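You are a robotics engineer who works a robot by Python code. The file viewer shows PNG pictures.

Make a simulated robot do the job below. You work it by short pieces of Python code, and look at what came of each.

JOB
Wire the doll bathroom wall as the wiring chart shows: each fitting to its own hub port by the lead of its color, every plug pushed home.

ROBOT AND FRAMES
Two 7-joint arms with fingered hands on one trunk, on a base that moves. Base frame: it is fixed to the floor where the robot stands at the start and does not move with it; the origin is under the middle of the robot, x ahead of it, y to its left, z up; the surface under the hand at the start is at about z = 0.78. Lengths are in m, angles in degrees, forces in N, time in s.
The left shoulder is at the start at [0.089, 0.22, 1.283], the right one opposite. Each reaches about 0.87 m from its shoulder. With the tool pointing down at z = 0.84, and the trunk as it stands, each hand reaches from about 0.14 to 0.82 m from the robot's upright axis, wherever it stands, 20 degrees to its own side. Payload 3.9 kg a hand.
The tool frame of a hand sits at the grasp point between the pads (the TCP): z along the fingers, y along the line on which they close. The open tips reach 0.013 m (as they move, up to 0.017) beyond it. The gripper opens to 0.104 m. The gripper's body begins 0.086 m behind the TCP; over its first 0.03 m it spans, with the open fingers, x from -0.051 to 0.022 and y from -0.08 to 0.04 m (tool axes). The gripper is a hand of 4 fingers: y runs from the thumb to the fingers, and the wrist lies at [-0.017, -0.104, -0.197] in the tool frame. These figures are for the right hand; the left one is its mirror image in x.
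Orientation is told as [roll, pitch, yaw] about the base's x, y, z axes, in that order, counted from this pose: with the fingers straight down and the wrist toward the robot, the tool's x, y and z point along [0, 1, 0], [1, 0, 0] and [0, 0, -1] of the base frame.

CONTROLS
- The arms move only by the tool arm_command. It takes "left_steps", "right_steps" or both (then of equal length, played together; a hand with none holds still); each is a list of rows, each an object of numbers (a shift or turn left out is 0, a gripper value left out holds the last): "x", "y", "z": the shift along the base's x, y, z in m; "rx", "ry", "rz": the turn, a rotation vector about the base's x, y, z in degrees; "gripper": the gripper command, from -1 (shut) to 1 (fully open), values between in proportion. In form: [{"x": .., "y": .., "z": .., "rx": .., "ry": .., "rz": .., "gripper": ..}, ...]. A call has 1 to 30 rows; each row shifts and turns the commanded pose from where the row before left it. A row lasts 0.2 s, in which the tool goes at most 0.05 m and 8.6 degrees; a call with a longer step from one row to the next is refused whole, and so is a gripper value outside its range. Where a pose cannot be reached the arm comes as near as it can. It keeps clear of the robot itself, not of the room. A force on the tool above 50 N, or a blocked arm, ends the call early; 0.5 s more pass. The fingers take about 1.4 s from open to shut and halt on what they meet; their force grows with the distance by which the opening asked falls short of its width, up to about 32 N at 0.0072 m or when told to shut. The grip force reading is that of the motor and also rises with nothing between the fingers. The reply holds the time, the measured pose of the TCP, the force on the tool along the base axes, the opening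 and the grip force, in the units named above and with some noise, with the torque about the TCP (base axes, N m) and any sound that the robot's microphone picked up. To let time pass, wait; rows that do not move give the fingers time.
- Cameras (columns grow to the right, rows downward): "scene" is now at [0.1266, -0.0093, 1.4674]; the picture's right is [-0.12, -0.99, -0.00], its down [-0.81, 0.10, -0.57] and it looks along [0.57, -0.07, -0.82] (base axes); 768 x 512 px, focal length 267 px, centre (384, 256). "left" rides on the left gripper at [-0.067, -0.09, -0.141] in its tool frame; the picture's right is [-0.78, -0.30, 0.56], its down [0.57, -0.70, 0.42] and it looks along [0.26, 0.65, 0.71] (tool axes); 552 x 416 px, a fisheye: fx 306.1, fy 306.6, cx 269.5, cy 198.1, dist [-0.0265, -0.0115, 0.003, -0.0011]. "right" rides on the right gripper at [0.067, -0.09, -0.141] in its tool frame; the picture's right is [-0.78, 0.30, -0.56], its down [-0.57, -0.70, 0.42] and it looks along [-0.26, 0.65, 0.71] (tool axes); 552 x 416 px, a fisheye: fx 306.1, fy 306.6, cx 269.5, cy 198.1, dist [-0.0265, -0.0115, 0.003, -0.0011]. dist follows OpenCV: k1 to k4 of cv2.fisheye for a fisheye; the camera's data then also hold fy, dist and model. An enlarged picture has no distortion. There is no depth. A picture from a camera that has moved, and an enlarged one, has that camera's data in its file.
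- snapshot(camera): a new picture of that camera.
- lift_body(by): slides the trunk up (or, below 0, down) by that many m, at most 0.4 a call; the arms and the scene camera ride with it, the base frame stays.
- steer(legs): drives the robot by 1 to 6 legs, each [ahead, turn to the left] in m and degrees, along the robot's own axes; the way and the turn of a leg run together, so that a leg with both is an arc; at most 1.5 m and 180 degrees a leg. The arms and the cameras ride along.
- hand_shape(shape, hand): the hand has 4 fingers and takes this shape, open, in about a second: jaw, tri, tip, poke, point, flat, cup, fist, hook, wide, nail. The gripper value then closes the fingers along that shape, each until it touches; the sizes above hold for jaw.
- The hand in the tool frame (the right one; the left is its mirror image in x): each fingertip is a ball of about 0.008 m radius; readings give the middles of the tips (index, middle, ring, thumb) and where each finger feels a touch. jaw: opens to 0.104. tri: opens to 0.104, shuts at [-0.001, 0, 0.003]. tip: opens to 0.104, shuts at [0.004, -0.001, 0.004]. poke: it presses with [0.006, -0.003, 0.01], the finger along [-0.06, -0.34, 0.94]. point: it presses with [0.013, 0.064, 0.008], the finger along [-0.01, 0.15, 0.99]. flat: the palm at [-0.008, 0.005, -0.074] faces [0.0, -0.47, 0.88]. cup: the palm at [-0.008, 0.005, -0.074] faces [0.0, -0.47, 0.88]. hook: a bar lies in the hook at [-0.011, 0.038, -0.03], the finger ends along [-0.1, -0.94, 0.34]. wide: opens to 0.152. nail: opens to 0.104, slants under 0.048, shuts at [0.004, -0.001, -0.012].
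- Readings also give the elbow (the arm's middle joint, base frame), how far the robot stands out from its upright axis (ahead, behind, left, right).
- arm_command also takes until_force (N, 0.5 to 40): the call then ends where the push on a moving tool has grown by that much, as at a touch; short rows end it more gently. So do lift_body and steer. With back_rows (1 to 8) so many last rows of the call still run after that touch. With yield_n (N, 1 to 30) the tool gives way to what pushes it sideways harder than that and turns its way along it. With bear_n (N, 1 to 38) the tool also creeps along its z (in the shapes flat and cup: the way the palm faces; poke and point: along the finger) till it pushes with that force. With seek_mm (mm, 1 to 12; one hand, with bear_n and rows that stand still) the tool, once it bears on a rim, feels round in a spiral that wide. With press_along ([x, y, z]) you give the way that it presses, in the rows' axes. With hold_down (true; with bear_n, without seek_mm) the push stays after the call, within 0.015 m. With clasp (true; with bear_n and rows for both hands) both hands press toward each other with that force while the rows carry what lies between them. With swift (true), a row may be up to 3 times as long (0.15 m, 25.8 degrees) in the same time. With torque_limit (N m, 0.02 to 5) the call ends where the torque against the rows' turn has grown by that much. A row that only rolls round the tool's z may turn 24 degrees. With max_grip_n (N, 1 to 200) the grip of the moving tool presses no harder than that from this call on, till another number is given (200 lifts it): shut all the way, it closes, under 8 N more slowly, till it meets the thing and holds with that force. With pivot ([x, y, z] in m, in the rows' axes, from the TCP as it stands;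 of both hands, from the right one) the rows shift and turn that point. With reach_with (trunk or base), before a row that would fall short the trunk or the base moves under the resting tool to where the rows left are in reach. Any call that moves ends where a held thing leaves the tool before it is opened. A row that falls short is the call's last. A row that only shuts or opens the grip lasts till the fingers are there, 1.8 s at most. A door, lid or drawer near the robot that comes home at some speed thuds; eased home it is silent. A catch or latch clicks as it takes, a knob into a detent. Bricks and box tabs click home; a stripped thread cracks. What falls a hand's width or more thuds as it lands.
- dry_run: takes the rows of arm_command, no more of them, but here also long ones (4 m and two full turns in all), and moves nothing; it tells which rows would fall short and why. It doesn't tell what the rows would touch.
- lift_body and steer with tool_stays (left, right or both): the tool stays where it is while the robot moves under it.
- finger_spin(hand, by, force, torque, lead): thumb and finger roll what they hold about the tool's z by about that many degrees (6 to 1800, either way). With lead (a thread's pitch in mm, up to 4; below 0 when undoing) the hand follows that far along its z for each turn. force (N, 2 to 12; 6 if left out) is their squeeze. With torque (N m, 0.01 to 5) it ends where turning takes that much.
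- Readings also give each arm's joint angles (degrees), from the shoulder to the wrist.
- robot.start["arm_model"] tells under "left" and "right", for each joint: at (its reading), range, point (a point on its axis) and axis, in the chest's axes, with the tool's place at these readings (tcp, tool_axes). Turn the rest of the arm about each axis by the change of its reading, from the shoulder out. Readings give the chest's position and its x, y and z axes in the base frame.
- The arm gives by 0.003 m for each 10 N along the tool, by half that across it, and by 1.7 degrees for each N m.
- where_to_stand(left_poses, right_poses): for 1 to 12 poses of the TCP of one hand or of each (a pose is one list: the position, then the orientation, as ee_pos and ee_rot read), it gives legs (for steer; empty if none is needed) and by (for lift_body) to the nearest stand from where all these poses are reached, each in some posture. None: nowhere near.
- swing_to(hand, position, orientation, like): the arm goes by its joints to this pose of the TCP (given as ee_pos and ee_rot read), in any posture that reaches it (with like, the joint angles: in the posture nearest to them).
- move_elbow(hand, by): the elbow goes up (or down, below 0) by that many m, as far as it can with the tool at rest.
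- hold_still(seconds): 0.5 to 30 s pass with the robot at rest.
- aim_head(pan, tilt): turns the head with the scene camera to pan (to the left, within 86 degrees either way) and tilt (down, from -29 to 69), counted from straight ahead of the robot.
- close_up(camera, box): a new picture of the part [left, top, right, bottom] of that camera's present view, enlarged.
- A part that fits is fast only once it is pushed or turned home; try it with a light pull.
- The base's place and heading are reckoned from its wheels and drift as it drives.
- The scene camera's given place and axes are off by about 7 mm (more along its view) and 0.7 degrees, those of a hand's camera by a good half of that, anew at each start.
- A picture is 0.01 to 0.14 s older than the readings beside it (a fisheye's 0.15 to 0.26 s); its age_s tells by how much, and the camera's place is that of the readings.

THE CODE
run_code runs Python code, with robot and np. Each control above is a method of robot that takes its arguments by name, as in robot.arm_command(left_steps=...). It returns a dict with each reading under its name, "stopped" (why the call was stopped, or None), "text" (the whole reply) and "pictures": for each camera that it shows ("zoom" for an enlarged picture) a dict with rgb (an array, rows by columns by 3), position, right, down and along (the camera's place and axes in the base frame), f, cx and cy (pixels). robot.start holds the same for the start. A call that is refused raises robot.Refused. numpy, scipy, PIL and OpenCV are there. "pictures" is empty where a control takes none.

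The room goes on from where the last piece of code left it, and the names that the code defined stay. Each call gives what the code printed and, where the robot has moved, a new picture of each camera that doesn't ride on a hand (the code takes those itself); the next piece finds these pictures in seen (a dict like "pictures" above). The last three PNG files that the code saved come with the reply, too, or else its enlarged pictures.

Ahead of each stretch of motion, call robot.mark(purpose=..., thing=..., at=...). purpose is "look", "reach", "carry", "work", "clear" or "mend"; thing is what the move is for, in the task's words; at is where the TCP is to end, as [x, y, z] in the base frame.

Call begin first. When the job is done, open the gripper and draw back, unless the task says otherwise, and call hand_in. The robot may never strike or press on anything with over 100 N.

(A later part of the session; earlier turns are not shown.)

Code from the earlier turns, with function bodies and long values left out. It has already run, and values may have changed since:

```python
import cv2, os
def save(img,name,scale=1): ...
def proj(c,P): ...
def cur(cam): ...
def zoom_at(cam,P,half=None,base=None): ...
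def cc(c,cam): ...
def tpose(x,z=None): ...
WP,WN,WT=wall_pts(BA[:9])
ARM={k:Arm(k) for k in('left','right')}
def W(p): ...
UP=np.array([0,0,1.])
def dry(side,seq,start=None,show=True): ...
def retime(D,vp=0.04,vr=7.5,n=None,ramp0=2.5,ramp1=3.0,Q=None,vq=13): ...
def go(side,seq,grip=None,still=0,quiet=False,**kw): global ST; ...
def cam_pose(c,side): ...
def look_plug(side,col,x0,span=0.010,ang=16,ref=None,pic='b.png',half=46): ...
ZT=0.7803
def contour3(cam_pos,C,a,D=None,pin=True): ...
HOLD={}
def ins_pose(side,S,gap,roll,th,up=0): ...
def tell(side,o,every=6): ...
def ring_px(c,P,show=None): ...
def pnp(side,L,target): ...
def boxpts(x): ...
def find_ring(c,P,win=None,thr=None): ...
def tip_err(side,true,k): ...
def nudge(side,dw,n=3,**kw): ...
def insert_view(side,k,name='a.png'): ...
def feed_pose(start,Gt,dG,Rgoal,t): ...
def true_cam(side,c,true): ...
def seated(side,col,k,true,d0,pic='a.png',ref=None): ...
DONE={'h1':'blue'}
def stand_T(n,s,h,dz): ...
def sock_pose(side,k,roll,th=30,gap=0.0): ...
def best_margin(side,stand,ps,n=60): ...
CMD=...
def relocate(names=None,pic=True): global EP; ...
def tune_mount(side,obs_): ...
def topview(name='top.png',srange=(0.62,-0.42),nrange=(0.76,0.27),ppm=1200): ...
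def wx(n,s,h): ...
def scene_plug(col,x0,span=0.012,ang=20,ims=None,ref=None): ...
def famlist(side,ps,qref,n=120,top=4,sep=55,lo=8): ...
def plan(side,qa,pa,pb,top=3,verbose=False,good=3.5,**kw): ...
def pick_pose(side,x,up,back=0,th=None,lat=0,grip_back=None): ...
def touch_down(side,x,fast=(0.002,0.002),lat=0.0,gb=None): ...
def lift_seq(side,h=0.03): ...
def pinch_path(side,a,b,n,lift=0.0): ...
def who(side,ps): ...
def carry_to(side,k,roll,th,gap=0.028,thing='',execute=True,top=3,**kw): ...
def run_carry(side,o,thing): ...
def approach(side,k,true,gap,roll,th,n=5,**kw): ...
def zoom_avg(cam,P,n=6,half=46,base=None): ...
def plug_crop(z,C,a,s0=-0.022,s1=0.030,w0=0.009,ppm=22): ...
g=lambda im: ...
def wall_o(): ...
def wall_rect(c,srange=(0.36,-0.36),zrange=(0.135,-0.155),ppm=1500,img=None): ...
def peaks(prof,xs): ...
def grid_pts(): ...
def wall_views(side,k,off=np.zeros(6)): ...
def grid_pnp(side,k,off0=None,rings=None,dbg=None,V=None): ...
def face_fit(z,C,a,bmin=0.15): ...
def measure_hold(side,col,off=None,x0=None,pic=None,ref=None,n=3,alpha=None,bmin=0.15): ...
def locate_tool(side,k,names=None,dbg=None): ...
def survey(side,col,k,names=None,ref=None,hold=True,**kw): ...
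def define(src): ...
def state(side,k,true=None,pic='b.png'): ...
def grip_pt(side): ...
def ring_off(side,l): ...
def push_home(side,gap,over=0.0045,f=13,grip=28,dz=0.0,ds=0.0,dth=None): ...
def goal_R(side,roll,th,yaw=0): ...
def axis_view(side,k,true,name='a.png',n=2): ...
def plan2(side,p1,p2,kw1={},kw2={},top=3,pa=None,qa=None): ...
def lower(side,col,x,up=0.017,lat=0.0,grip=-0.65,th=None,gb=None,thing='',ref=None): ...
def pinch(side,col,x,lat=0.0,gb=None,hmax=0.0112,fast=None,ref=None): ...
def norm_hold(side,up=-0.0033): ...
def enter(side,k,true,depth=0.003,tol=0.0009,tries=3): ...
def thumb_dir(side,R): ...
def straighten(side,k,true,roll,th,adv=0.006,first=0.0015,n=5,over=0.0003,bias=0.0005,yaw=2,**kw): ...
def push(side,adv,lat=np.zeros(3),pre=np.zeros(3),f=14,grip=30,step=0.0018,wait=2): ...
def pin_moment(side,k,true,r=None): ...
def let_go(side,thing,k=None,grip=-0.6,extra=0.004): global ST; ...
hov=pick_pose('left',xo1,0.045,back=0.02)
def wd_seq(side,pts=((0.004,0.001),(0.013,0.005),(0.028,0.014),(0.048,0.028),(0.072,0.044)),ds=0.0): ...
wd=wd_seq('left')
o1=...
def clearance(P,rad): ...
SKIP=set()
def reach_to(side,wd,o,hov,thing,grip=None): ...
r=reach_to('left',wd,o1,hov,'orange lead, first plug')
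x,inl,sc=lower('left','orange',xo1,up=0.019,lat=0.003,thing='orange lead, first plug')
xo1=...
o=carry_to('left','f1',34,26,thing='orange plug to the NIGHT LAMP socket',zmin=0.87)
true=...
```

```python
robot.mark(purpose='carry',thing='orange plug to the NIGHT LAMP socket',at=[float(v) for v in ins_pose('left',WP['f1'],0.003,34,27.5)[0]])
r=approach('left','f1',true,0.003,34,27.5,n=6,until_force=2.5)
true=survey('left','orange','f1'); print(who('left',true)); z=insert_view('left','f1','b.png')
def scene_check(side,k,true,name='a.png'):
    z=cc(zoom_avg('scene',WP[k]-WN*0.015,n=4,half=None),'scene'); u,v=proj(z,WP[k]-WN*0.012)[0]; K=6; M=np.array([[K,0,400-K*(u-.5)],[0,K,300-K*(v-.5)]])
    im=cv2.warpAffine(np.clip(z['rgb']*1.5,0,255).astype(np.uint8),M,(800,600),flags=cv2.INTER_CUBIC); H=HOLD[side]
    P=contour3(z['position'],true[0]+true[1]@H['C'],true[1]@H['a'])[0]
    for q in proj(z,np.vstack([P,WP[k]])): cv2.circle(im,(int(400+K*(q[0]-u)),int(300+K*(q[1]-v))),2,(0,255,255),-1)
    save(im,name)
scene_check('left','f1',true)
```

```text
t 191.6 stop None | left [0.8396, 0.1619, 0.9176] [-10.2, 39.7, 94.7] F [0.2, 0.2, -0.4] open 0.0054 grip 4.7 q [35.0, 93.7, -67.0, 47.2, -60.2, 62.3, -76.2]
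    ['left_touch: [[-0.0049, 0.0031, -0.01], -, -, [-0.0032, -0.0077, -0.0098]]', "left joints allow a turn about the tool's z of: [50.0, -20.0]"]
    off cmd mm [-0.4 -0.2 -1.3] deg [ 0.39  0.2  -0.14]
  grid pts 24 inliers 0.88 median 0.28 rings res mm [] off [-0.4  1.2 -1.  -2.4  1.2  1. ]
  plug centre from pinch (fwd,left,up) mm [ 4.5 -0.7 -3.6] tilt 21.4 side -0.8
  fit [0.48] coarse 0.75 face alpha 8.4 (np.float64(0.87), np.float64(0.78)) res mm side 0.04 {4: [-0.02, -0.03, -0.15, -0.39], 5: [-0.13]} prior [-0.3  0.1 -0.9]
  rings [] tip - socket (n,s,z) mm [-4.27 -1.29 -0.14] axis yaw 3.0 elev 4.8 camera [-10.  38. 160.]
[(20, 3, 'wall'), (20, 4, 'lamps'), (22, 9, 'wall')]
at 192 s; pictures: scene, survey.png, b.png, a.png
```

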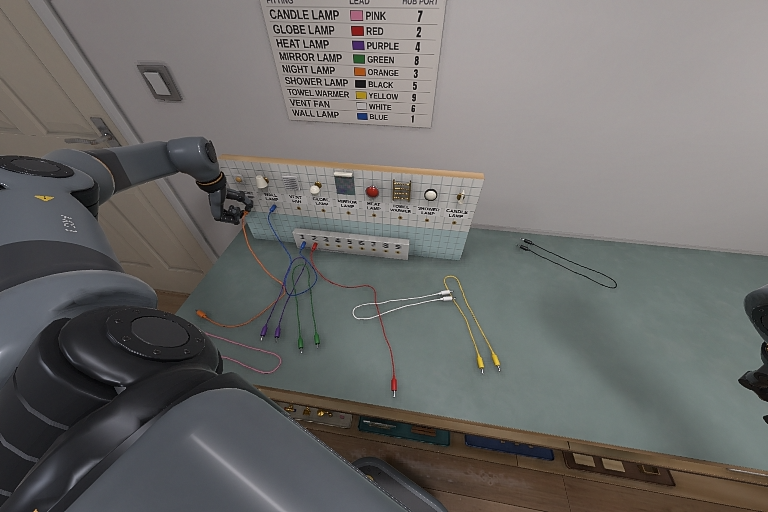

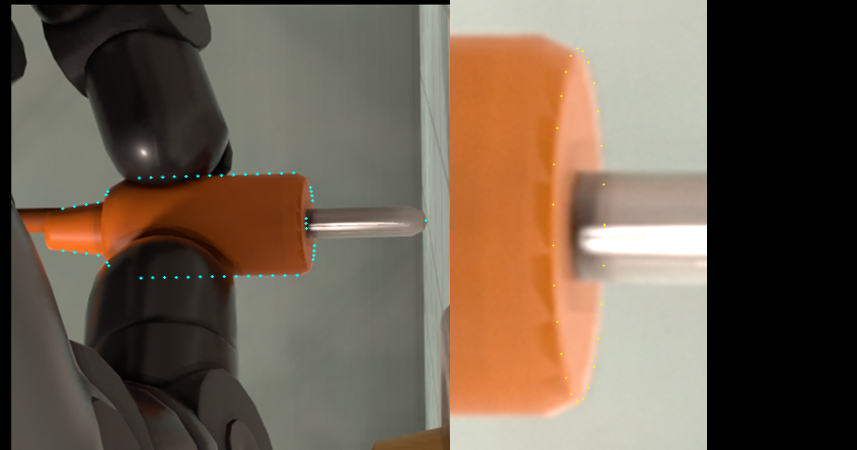

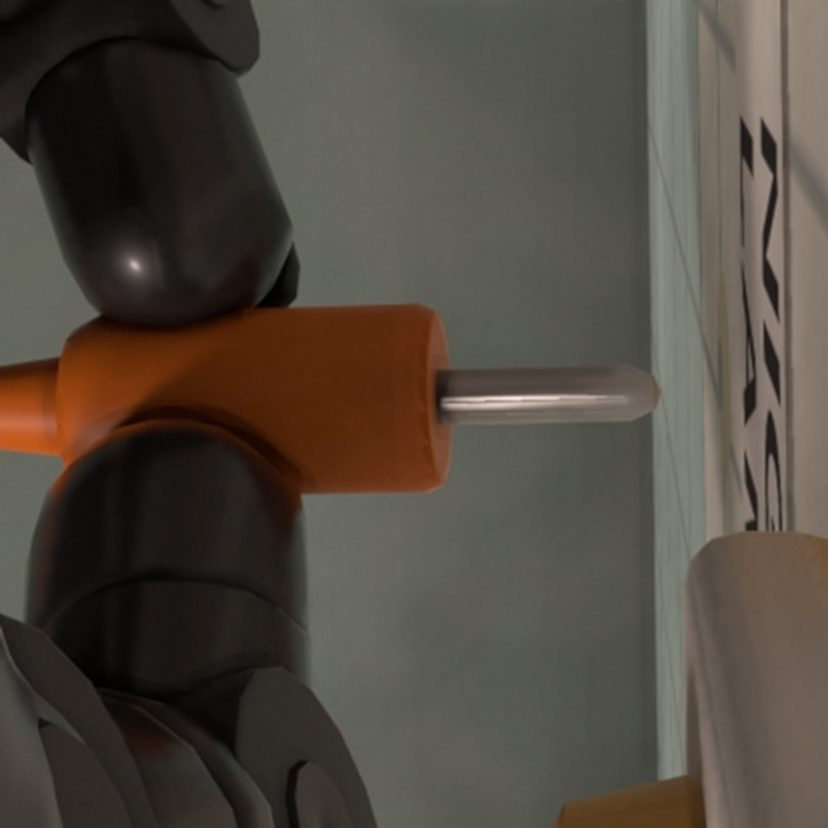

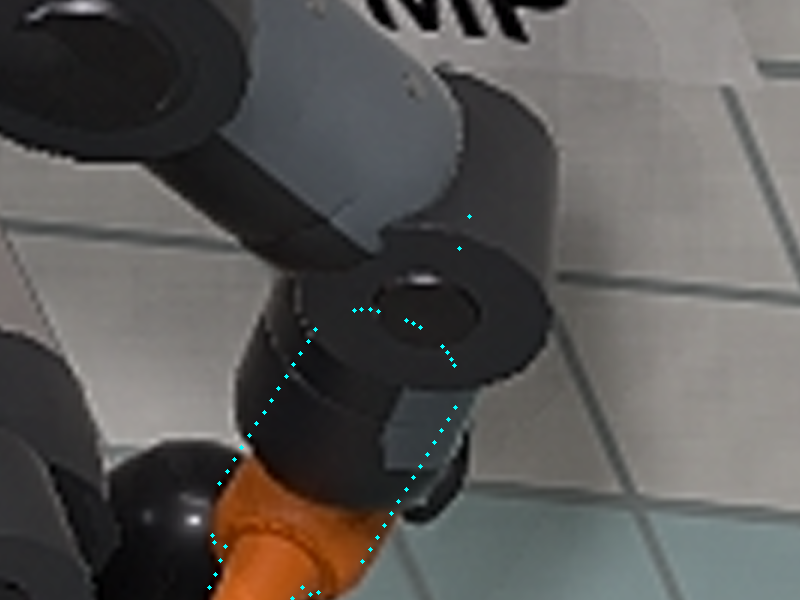

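```python
robot.mark(purpose='work',thing='push the orange plug into the NIGHT LAMP socket',at=[float(v) for v in CMD['left'][0]+WN*0.018])
def carry_true(side,true,before):
    p,R=cam_pose(cur(side),side); D=R@before[1].T; return true[0]+p-before[0],D@true[1]
bef=cam_pose(cur('left'),'left')
r=nudge('left',[0.0075,0.0013,0.0003],n=5,until_force=2)
true=carry_true('left',true,bef); true=state('left','f1',true=true); scene_check('left','f1',true)
```

```text
t 193.1 stop None | left [0.846, 0.1606, 0.9193] [-10.2, 39.7, 94.7] F [-1.6, -0.2, 0.6] open 0.0056 grip 4.7 q [36.4, 91.8, -67.0, 44.2, -61.1, 63.5, -76.9]
    ['left_touch: [[-0.0046, 0.0036, -0.0098], -, -, [-0.0026, -0.0081, -0.0086]]', "left joints allow a turn about the tool's z of: [50.0, -20.0]"]
    off cmd mm [-1.4  0.3  0.1] deg [ 0.39  0.2  -0.14]
  free-hold tip [3.51 0.04 1.7 ] grip point [-26.64  -1.55  -0.87] F(n,s,z) [-1.4 -0.8  0.6] [(12, 4, 'lamps'), (13, 3, 'wall'), (18, 8, 'lamps')]
at 193 s; pictures: scene, b.png, a.png
```

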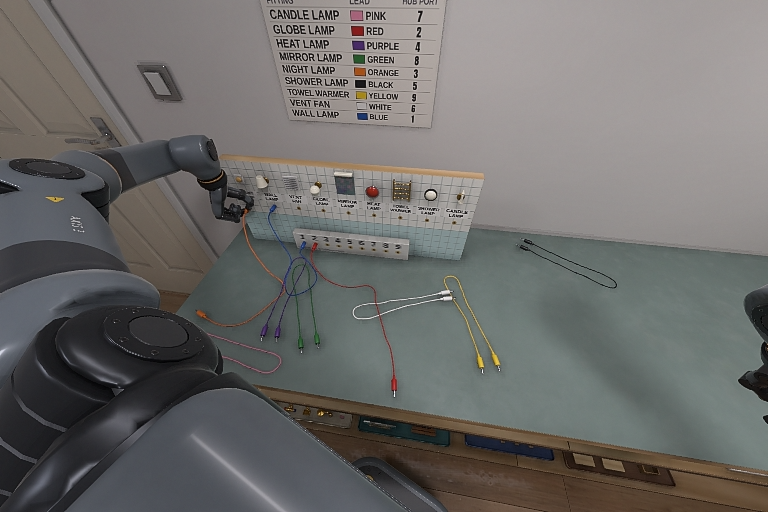

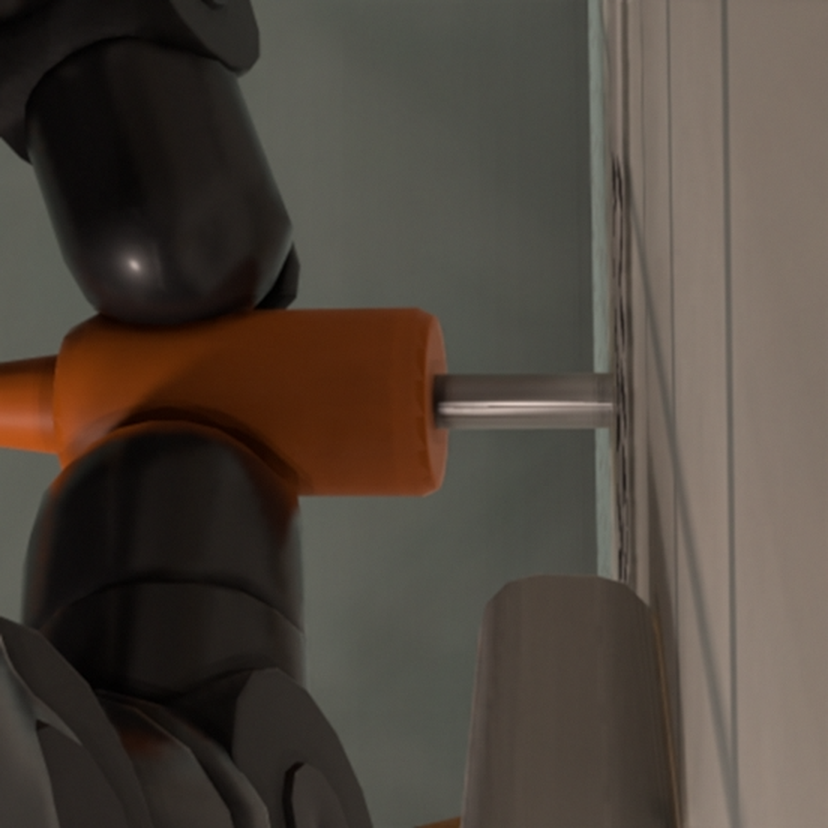

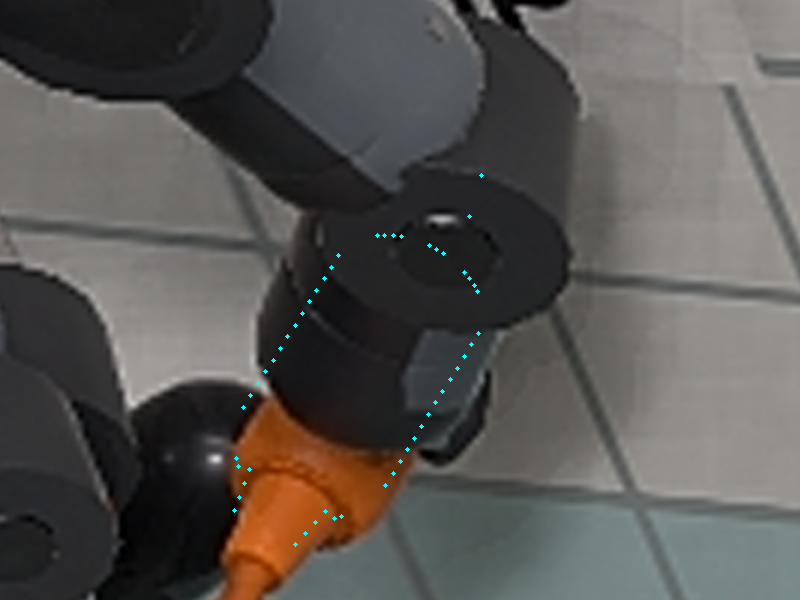

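```python
true=(true[0]-UP*0.0013,true[1])
r=straighten('left','f1',true,34,32,adv=0.003,first=0.0006,n=4,until_force=6.5); print(r['left_wrist_torque'])
true=state('left','f1',pic=None); axis_view('left','f1',true); scene_check('left','f1',true,'b.png'); m=pin_moment('left','f1',true)
```

```text
t 194.4 stop None | left [0.8504, 0.1591, 0.9215] [-13.7, 41.3, 97.5] F [-3.5, 1.0, 0.3] open 0.0056 grip 9.8 q [34.8, 93.9, -66.7, 48.2, -60.4, 59.0, -70.5]
    ['left_touch: [[-0.0045, 0.003, -0.0079], -, -, [-0.003, -0.0083, -0.0069]]', "left joints allow a turn about the tool's z of: [50.0, -20.0]"]
    off cmd mm [-1.  -0.9 -0.5] deg [0.11 0.03 0.36]
[0.04, -0.01, 0.0]
  grid pts 5 inliers 0.00 median 5.55 rings res mm [] off [-0.  0.  0. -0. -0.  0.]
  free-hold tip [7.44 3.56 5.32] grip point [-22.28  -0.62   1.16] F(n,s,z) [-3.6 -0.5  0.3] [(8, 3, 'wall'), (9, 4, 'lamps'), (18, 8, 'lamps')]
  index, thumb [array([-23.6,  10.1,  -2.8]), array([-22.4,  -8.9,   9.5])]
  F [-3.6 -0.5  0.3] moment on pin (n,s,z) [ 0.035  0.042 -0.007] -> shift ds 0.3 dz 1.2 mm
at 194 s; pictures: scene, a.png, b.png
```

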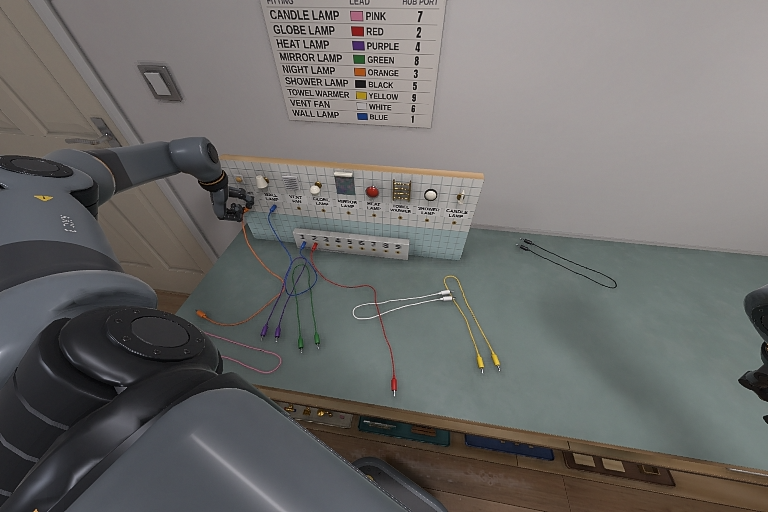

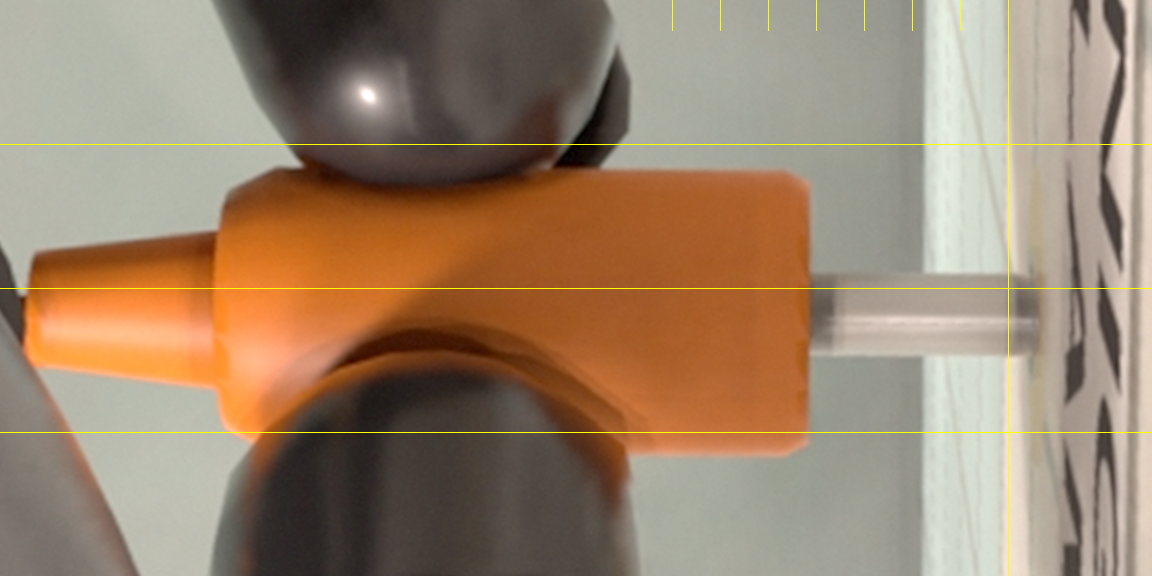

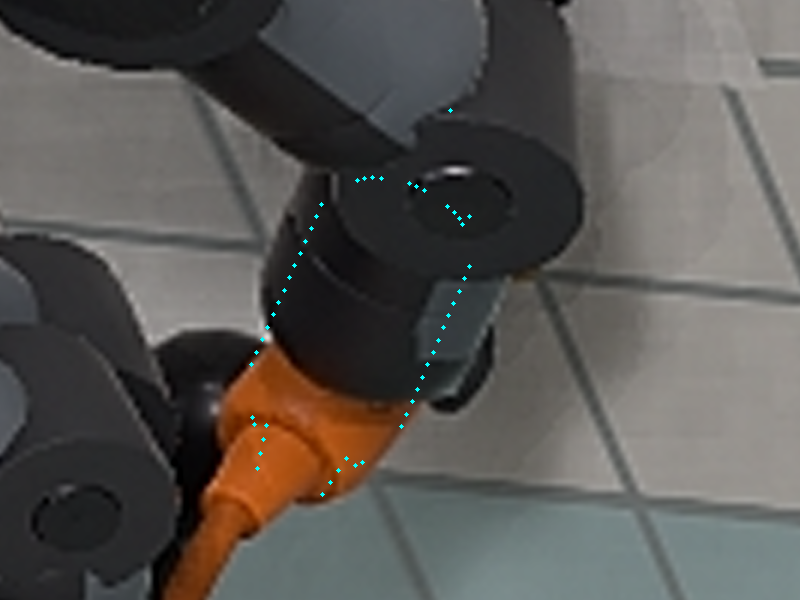

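```python
td=thumb_dir('left',true[1]); print(W(td))
r=push('left',0.008,lat=td*0.0022,pre=UP*0.0008+td*0.0006,grip=19,f=11); print(r['left_fingertips'])
true=state('left','f1',pic=None); axis_view('left','f1',true); m=pin_moment('left','f1',true)
```

```text
[-0.     -0.8289  0.5593]
t 196.2 stop None | left [0.855, 0.1573, 0.923] [-13.3, 41.2, 97.8] F [-4.9, 2.5, -3.3] open 0.0016 grip 18.8 q [36.3, 92.3, -66.7, 45.6, -61.5, 60.5, -70.8]
    ['left_touch: [[-0.0047, 0.0029, -0.0081], -, -, [0.0005, -0.0061, -0.0084]]', "left joints allow a turn about the tool's z of: [50.0, -20.0]"]
    off cmd mm [-2.8  2.7 -1.4] deg [0.17 0.34 0.39]
  torque [-0.01, 0.01, 0.03]
[[-0.0081, 0.0069, -0.0108], [0.0109, -0.0024, -0.0575], [0.0301, -0.0043, -0.0642], [0.003, -0.0117, -0.0129]]
  grid pts 0 inliers nan median nan rings res mm [] off [0. 0. 0. 0. 0. 0.]
  free-hold tip [11.78  4.21  4.9 ] grip point [-17.96   0.01   0.91] F(n,s,z) [-5.5  0.3 -3.3] [(3, 3, 'wall'), (6, 4, 'lamps'), (14, 8, 'lamps')]
  index, thumb [array([-18.3,   9.5,  -3.1]), array([-20.4,  -8.6,   8.8])]
  F [-5.5  0.3 -3.3] moment on pin (n,s,z) [ 0.005 -0.018 -0.002] -> shift ds 0.1 dz -0.5 mm
at 196 s; pictures: scene, a.png
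```

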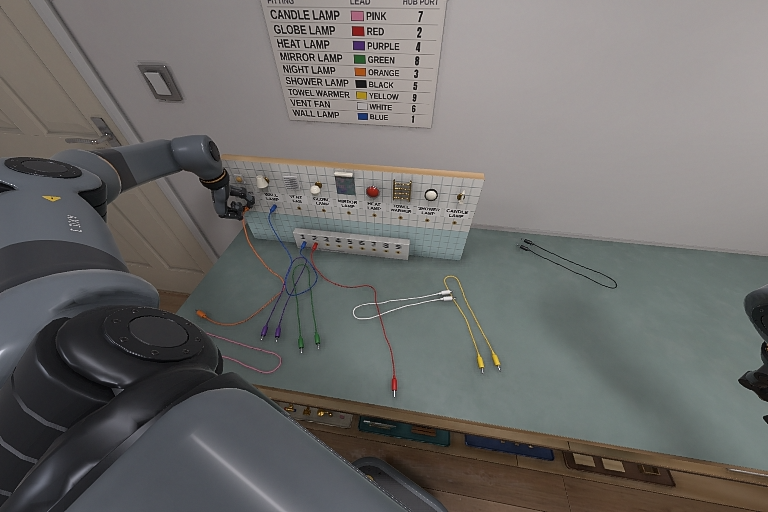

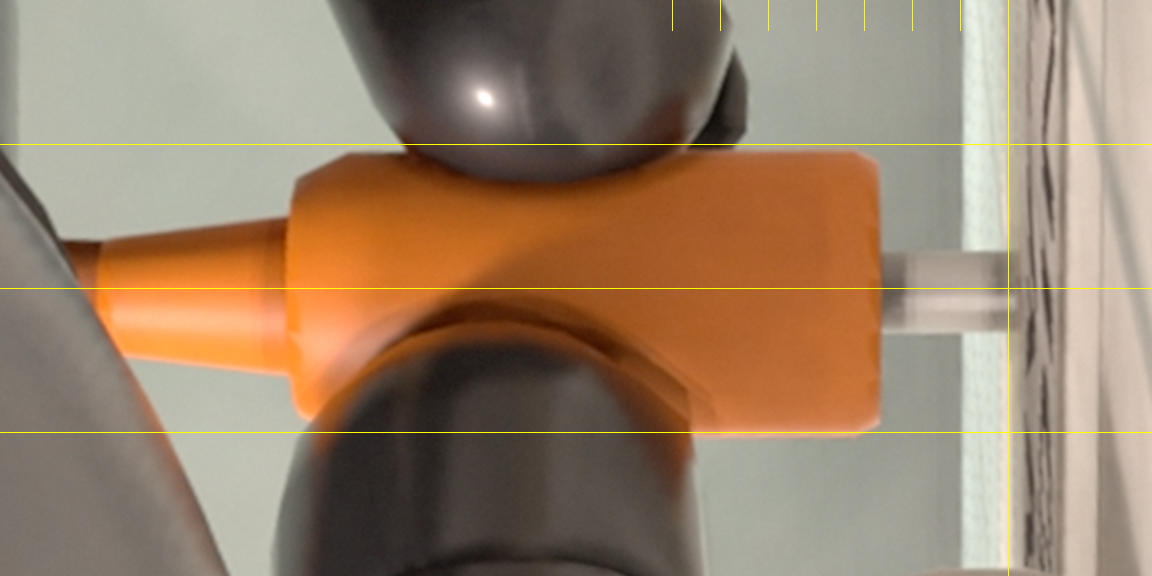

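```python
r=push('left',0.0095,lat=td*0.002-WT*0.0008,grip=22,f=9,wait=0); print(r['left_fingertips'])
true=state('left','f1',true=cam_pose(cur('left'),'left'),pic=None); axis_view('left','f1',true); m=pin_moment('left','f1',true); save(cur('left')['rgb'],'b.png',1.5)
```

```text
t 197.6 stop None | left [0.8632, 0.1544, 0.922] [-13.0, 41.0, 98.0] F [-7.1, 7.7, -3.8] open 0.0004 grip 22.3 q [38.2, 90.4, -66.9, 42.8, -63.0, 61.9, -70.9]
    ['left_touch: [[-0.0048, 0.0038, -0.0072], -, -, [0.0001, -0.005, -0.0087]]', "left joints allow a turn about the tool's z of: [60.0, -20.0]", 'heard: snap']
    off cmd mm [-2.3  5.9 -3.5] deg [0.34 0.59 0.4 ]
  torque [-0.01, 0.02, 0.09]
[[-0.0072, 0.008, -0.0111], [0.0109, -0.0024, -0.0575], [0.0301, -0.0043, -0.0642], [0.0045, -0.0097, -0.0132]]
  free-hold tip [19.5   4.85  4.64] grip point [-10.24   0.55   0.76] F(n,s,z) [-9.6  4.2 -3.8] [(-5, 3, 'wall'), (1, 4, 'lamps'), (6, 8, 'lamps')]
  index, thumb [array([-11.9,  10.3,  -3.8]), array([-14.7,  -7.7,   7.3])]
  F [-9.6  4.2 -3.8] moment on pin (n,s,z) [ 0.032  0.045 -0.001] -> shift ds 0.0 dz 1.3 mm
at 198 s; pictures: scene, a.png, b.png
```

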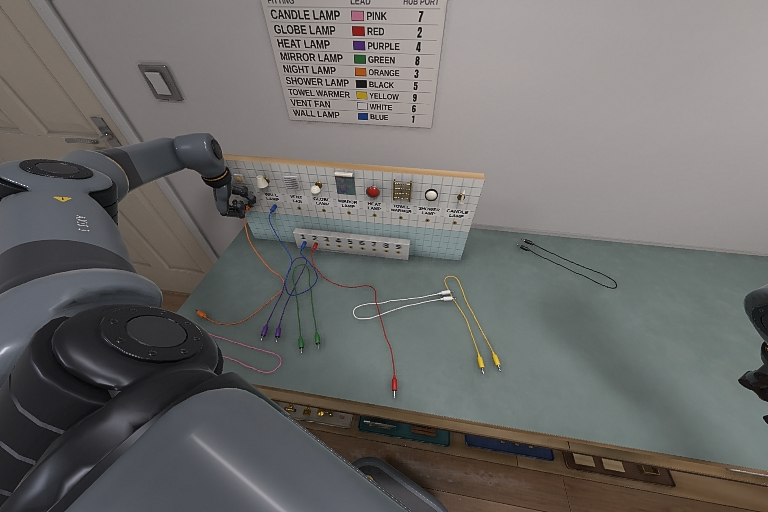

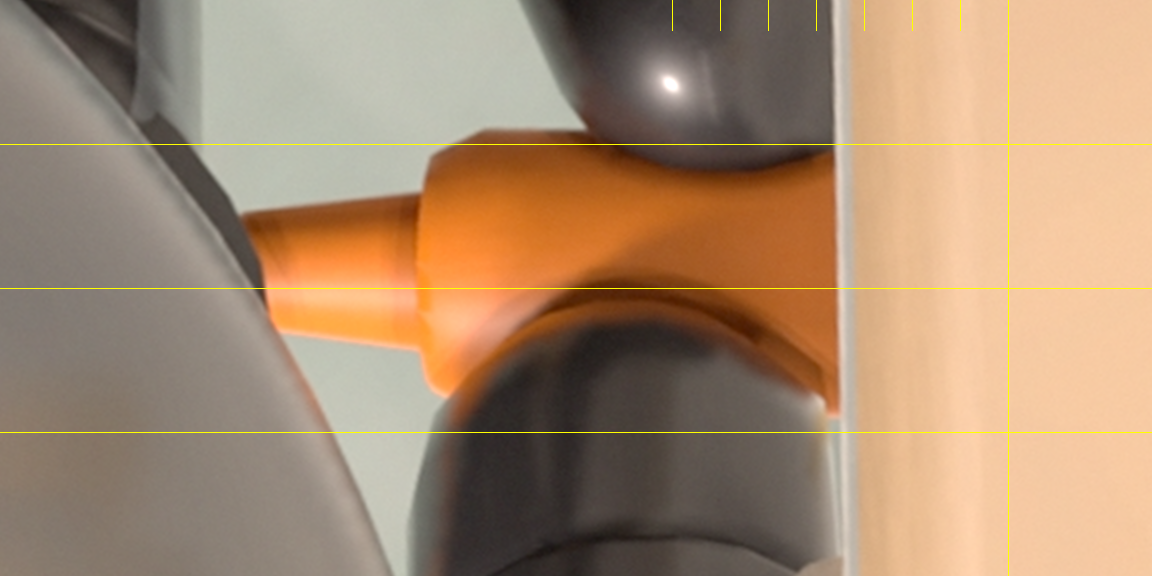

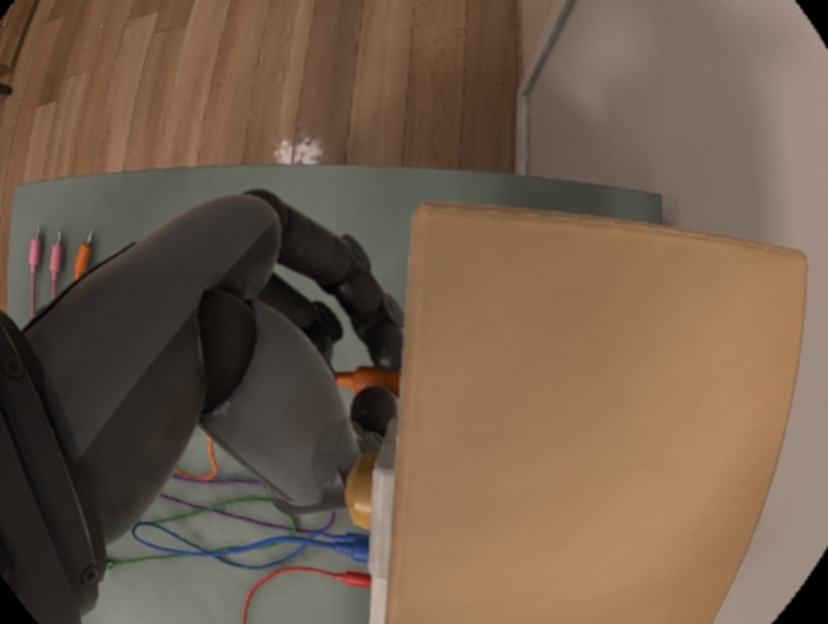

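```python
r=push('left',0.0025,lat=td*0.0006,grip=22,f=4,wait=0,step=0.0012); true=cam_pose(cur('left'),'left'); axis_view('left','f1',true); m=pin_moment('left','f1',true)
DONE['f1']='orange'; let_go('left','orange plug in the NIGHT LAMP socket',extra=0.006)
topview()
```

```text
t 198.4 stop None | left [0.8632, 0.1543, 0.9221] [-13.0, 41.0, 98.1] F [-8.4, 7.8, -5.1] open 0.0003 grip 22.1 q [38.4, 90.1, -66.9, 42.4, -63.2, 62.0, -70.9]
    ['left_touch: [[-0.005, 0.0052, -0.0072], -, -, [0.0008, -0.0053, -0.0092]]', "left joints allow a turn about the tool's z of: [60.0, -20.0]"]
    off cmd mm [-4.4  7.2 -3.8] deg [0.34 0.59 0.5 ]
  torque [-0.04, 0.0, 0.12]
  index, thumb [array([-11.8,  10.3,  -3.6]), array([-14.6,  -7.7,   7.4])]
  F [-10.8   3.8  -5.1] moment on pin (n,s,z) [0.014 0.007 0.03 ] -> shift ds -1.2 dz 0.2 mm
t 199.7 stop None | left [0.856, 0.1536, 0.9253] [-13.5, 41.2, 97.4] F [-0.4, 0.5, 0.0] open 0.0221 grip 0.1 q [36.1, 92.7, -66.4, 46.4, -61.6, 60.2, -70.5]
    ["left joints allow a turn about the tool's z of: [50.0, -20.0]"]
at 200 s; pictures: scene, a.png, b.png, top.png
```

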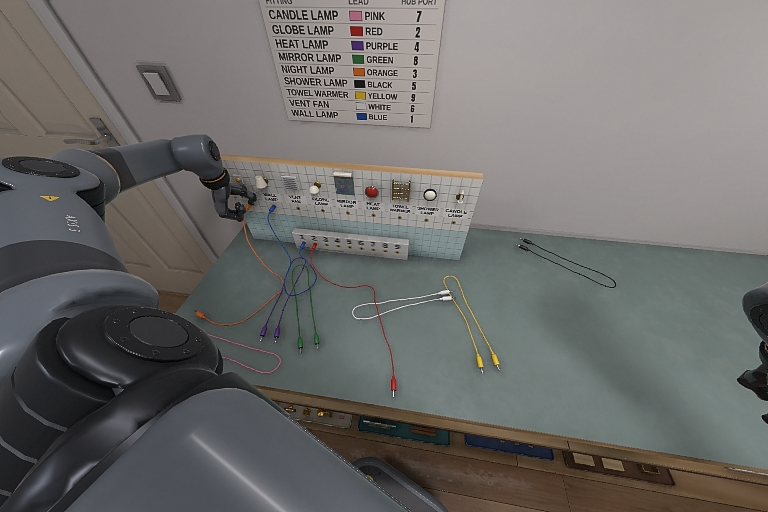

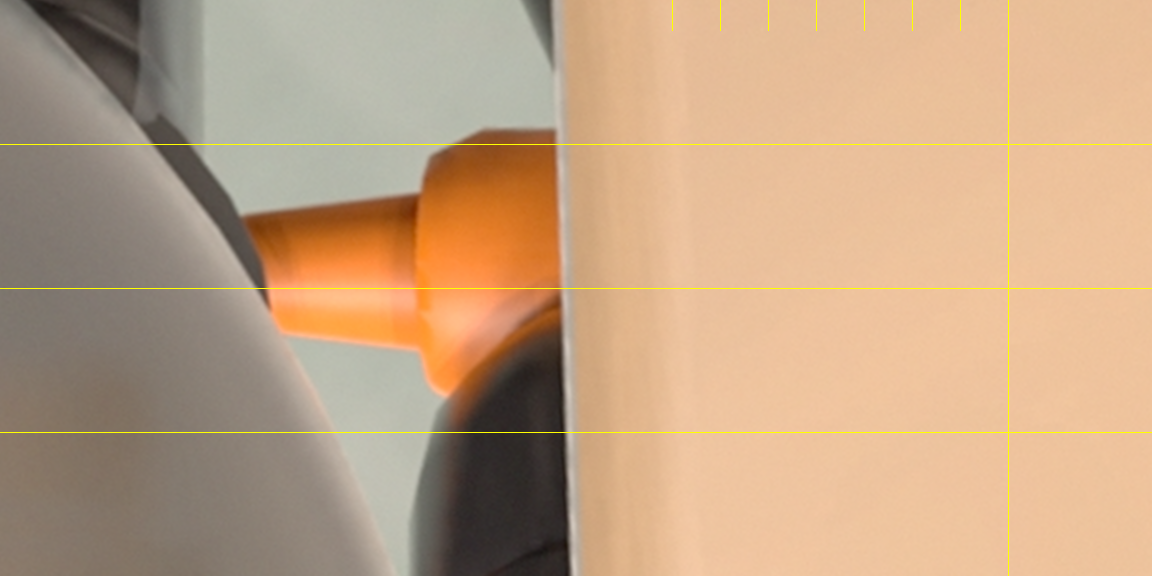

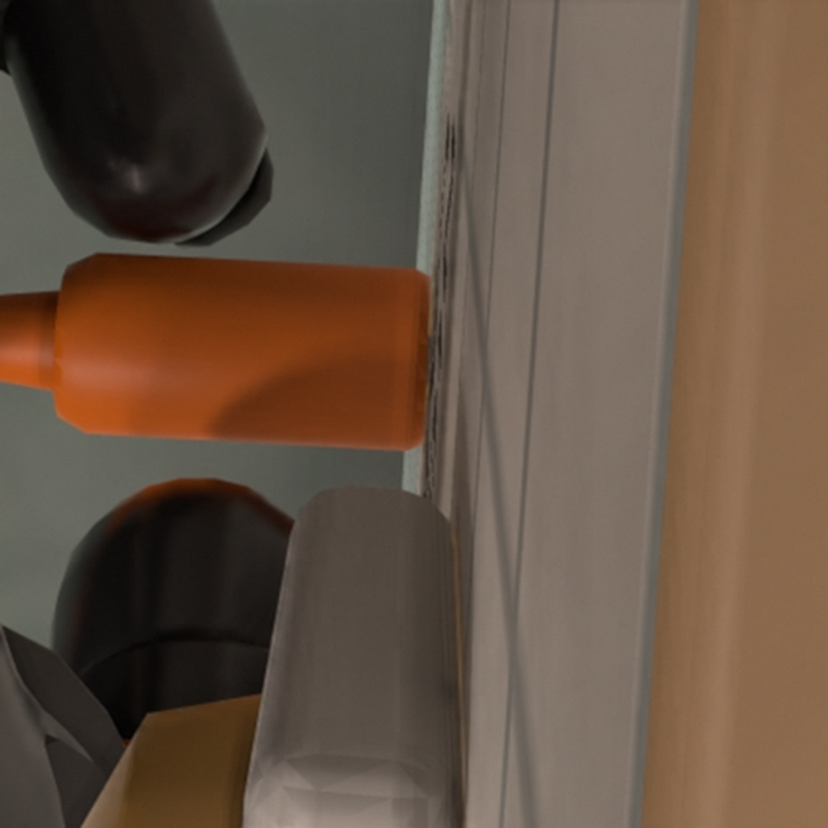

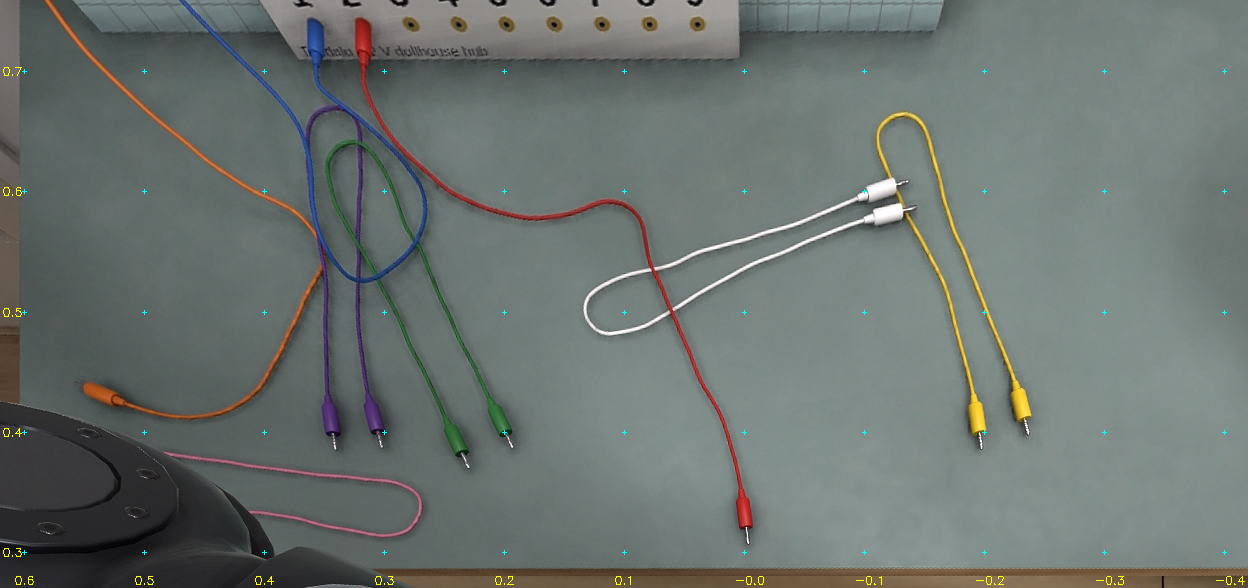

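```python
ims=[]; xo2=scene_plug('orange',wx(0.432,0.533,72),ims=ims); z=zoom_at('scene',tpose(xo2)[0]-tpose(xo2)[1]*0.03,base=cc(cur('scene'),'scene')); save(z['rgb'],'a.png',1.2)
hov=pick_pose('left',xo2,0.045,back=0.02)
wd=wd_seq('left',((0.005,0),(0.016,0.001),(0.036,0.004),(0.062,0.008),(0.088,0.012)),ds=0.012)
o1,o2=plan2('left',hov,sock_pose('left','h3',-20,27,0.042),kw1=dict(zmin=0.92,nmax=0.60),kw2=dict(zmin=0.90,nmax=0.56),pa=wd[-1])
tell('left',o1); tell('left',o2)
```

```text
orange n,s [0.4297 0.5321] head 67.6 0.96 0.73
  reach ('cost 0.5 mg 27 rows 14 simerr 0.000', [9, 103, -61, 85, -84, 74, 19], [8, 103, -60, 85, -84, 74, 19], 0.034) 
     then ('cost 1.3 mg 11 rows 14 simerr 0.000', [44, 62, -67, 76, -146, 101, -9], [42, 61, -63, 77, -148, 102, -11], 0.019)
cost 0.52 margin 27 {'wall': 0.089, 'lamps': 0.072, 'hub': 0.172, 'room': 0.257, 'table': 0.034, 'plugs': 0.063}
     [0.632 0.504 0.947] head 6 elev 5 [ 20 114 -68  73 -45  46 -73]
     [0.606 0.51  0.944] head 12 elev -0 [ 19 116 -68  75 -49  50 -64]
     [0.585 0.515 0.944] head 18 elev -4 [ 18 117 -66  77 -54  54 -55]
     [0.567 0.518 0.947] head 25 elev -6 [ 17 119 -65  79 -58  58 -46]
     [0.551 0.521 0.951] head 31 elev -7 [ 16 120 -63  81 -62  61 -37]
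     [0.536 0.524 0.954] head 38 elev -7 [ 15 120 -61  82 -65  65 -28]
     [0.52  0.525 0.955] head 44 elev -6 [ 14 120 -60  84 -69  69 -19]
     [0.503 0.527 0.948] head 51 elev -4 [ 13 119 -58  85 -72  72 -10]
     [0.483 0.526 0.928] head 57 elev -2 [ 12 117 -58  86 -76  74   0]
     [0.456 0.52  0.885] head 63 elev -1 [ 10 111 -59  86 -80  75   9]
     [0.42  0.508 0.825] head 68 elev -0 [  9 103 -61  85 -84  74  19]
cost 1.34 margin 11 {'wall': 0.039, 'lamps': 0.04, 'hub': 0.045, 'room': 0.224, 'table': 0.019, 'plugs': 0.028}
     [0.42  0.508 0.825] head 68 elev -0 [  8 103 -60  85 -84  74  19]
     [0.453 0.487 0.871] head 63 elev 0 [ 13 106 -57  89 -86  80  18]
     [0.478 0.463 0.905] head 58 elev 1 [ 17 108 -54  92 -89  85  17]
     [0.494 0.438 0.92 ] head 52 elev 0 [ 20 107 -52  94 -91  89  15]
     [0.506 0.413 0.925] head 47 elev -0 [ 22 106 -51  97 -95  91  14]
     [0.517 0.39  0.927] head 40 elev -1 [ 25 103 -50  99 -98  93  12]
     [0.529 0.369 0.926] head 34 elev -1 [  27  100  -50  100 -103   96    9]
     [0.544 0.349 0.92 ] head 27 elev -1 [  30   95  -51  100 -109   99    6]
     [0.567 0.328 0.903] head 20 elev -1 [  34   88  -53   97 -118  103    2]
     [0.604 0.3   0.864] head 11 elev 0 [  39   76  -59   90 -130  104   -3]
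     [0.653 0.264 0.816] head -1 elev 2 [  44   62  -67   76 -146  101   -9]
at 200 s; pictures: a.png
```

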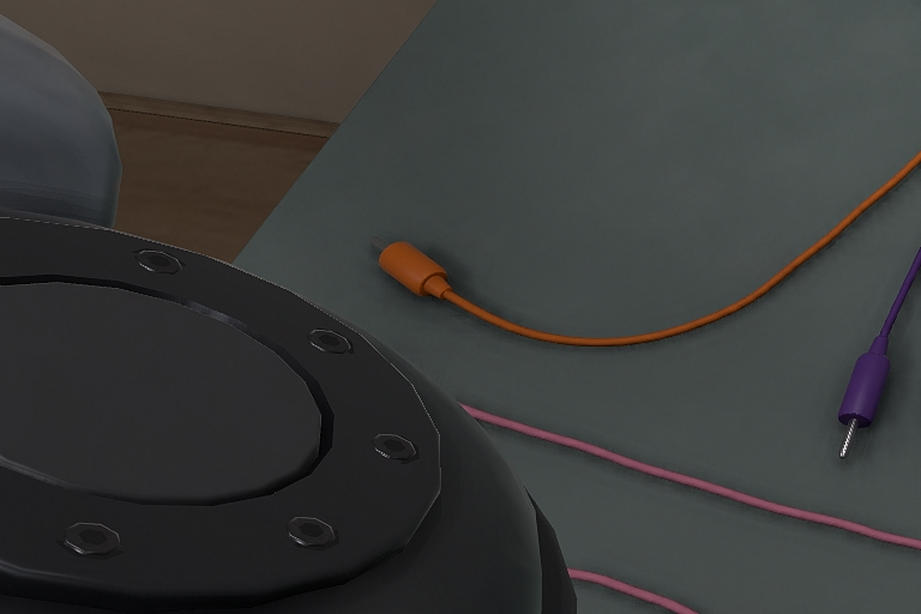

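```python
print(np.degrees(ARM['left'].lim).round(0).tolist())
r=reach_to('left',wd,o1,hov,'orange lead, second plug')
if r: x,inl,sc=look_plug('left','orange',xo2,pic='b.png'); save(cur('left')['rgb'],'a.png',1.5)
```

```text
[[-66.0, 170.0], [-23.0, 147.0], [-147.0, 147.0], [2.0, 144.0], [-164.0, 164.0], [-115.0, 115.0], [-172.0, 172.0]]
every row is in reach
t 204.0 stop None | left [0.5895, 0.2968, 0.811] [-23.6, 8.4, 155.9] F [-0.5, 0.2, -0.5] open 0.0219 grip 0.1 q [13.8, 103.7, -66.3, 85.1, -83.6, 73.0, 18.8]
    ["left joints allow a turn about the tool's z of: [120.0, -120.0]"]
    off cmd mm [ 0.3 -1.  -0.7] deg [-0.2  -0.11  0.36]
plug [0.6073 0.315 ] head 67.4 inl 1.0 sc 0.92 | pinch rel (fwd,left,up) mm [-25.   -0.1  44.3]
at 204 s; pictures: scene, b.png, a.png
```

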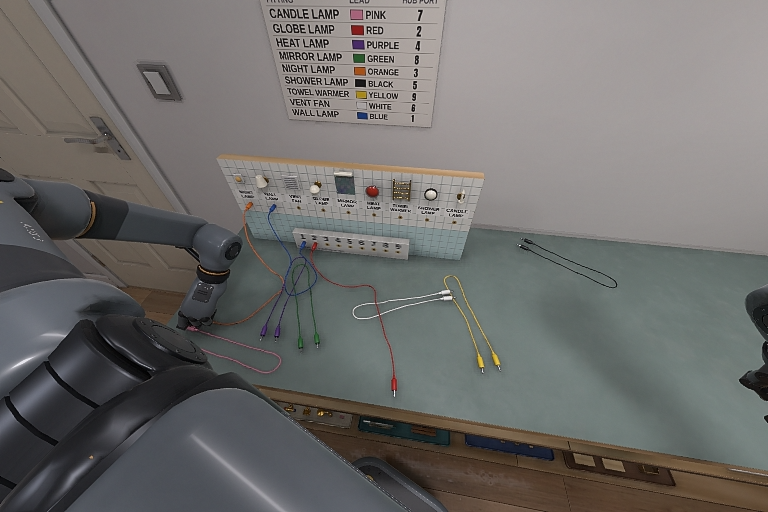

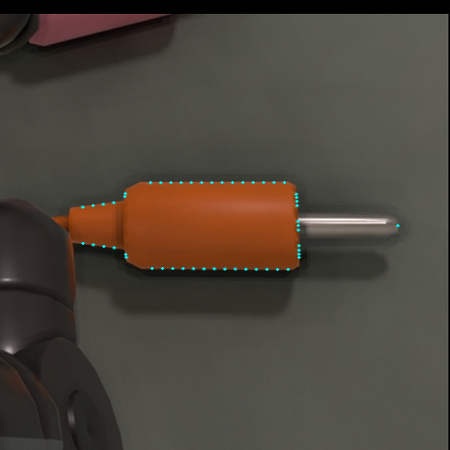

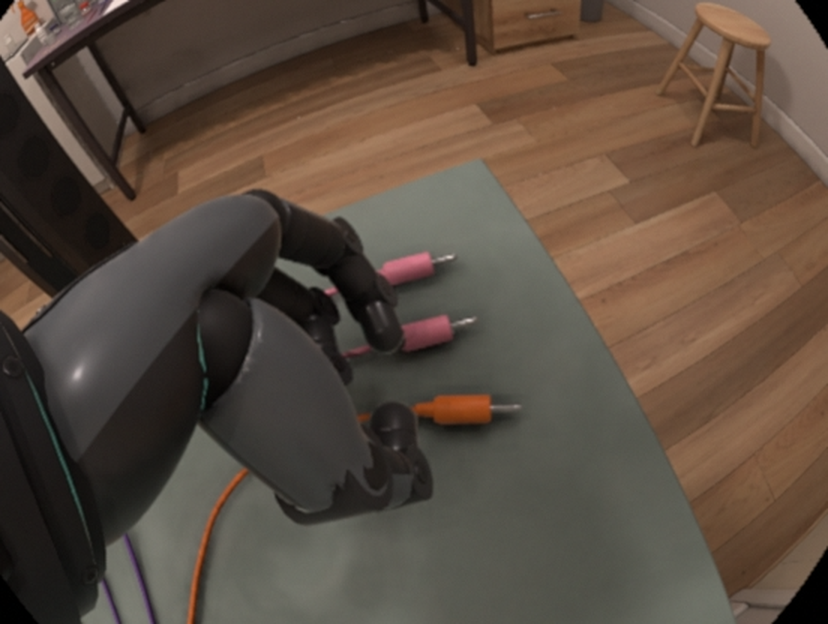

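```python
xo2=x; xp,_,_=look_plug('left','pink',wx(0.389,0.529,81),pic=None); C,a=tpose(xo2); d=tpose(xp)[0]-C; print(d@a,d@np.cross(UP,a))
BACK=0.0065
x,inl,sc=lower('left','orange',xo2,up=0.019,lat=0.003,thing='orange lead, second plug')
if inl>0.6 and np.linalg.norm(x[:2]-xo2[:2])<0.003: xo2=x; ok=pinch('left','orange',xo2,lat=0.009)
```

```text
plug [0.5693 0.3299] head 82.2 inl 0.81 sc 0.42 | pinch rel (fwd,left,up) mm [-17.1 -33.9  44.3]
-0.017193739205514126 0.037061572605663
t 205.3 stop None | left [0.605, 0.3085, 0.7849] [-23.9, 7.7, 155.1] F [0.0, 0.5, 0.7] open 0.0173 grip 0.2 q [14.2, 97.8, -66.6, 77.2, -85.7, 73.5, 15.9]
    ["left joints allow a turn about the tool's z of: [110.0, -190.0]"]
    off cmd mm [ 0.4 -0.1 -1.5] deg [0.15 0.42 0.19]
plug [0.6091 0.3133] head 67.3 inl 0.88 sc 0.82 | pinch rel (fwd,left,up) mm [-6.6 -1.4 18.5]
t 207.4 stop stopped in row 8 (left hand): the force on the tool changed by as much as was asked; the commanded pose now lies on the row's line, as far along as the tool got | left [0.6097, 0.3017, 0.7767] [-24.0, 7.7, 155.2] F [0.1, -0.4, 0.5] open 0.0176 grip 0.0 q [15.0, 95.5, -66.5, 75.0, -86.7, 74.2, 16.0]
    ['left_touch: [[-0.004, 0.0181, -0.0058], -, -, -]', "left joints allow a turn about the tool's z of: [110.0, -110.0]", "stopped in row 8 (left hand): the force on the tool changed by as much as was asked; the commanded pose now lies on the row's line, as far along as the tool got"]
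    off cmd mm [0. 0. 0.] deg [0. 0. 0.]
   pinch height mm 9.1 torque [0.0, -0.02, 0.0]
t 209.2 stop None | left [0.6091, 0.3025, 0.7764] [-24.0, 7.8, 155.2] F [0.1, 0.4, 2.5] open 0.0067 grip 4.9 q [15.0, 95.4, -66.5, 75.1, -86.8, 74.0, 16.2]
    ['left_mean force: [0.35, 0.1, 2.94]', 'left_touch: [[-0.0057, 0.0042, -0.0111], -, -, [-0.0004, -0.0057, -0.0095]]', 'right_mean force: [0.24, -0.2, -0.08]', "left joints allow a turn about the tool's z of: [110.0, -110.0]"]
[[-0.008, 0.0078, -0.0116], [0.0114, -0.0038, -0.055], [0.0308, -0.0054, -0.062], [-0.0011, -0.0131, -0.0132]]
   pinch height mm 9.8
plug [0.6134 0.3088] head 70.6 inl 0.79 sc 0.75 | pinch rel (fwd,left,up) mm [-8.8 -0.8  9.8]
  plug centre from pinch (fwd,left,up) mm [ 8.8  1.3 -3.9] tilt 25.1 side 3.2
at 209 s; pictures: scene, b.png, a.png
```

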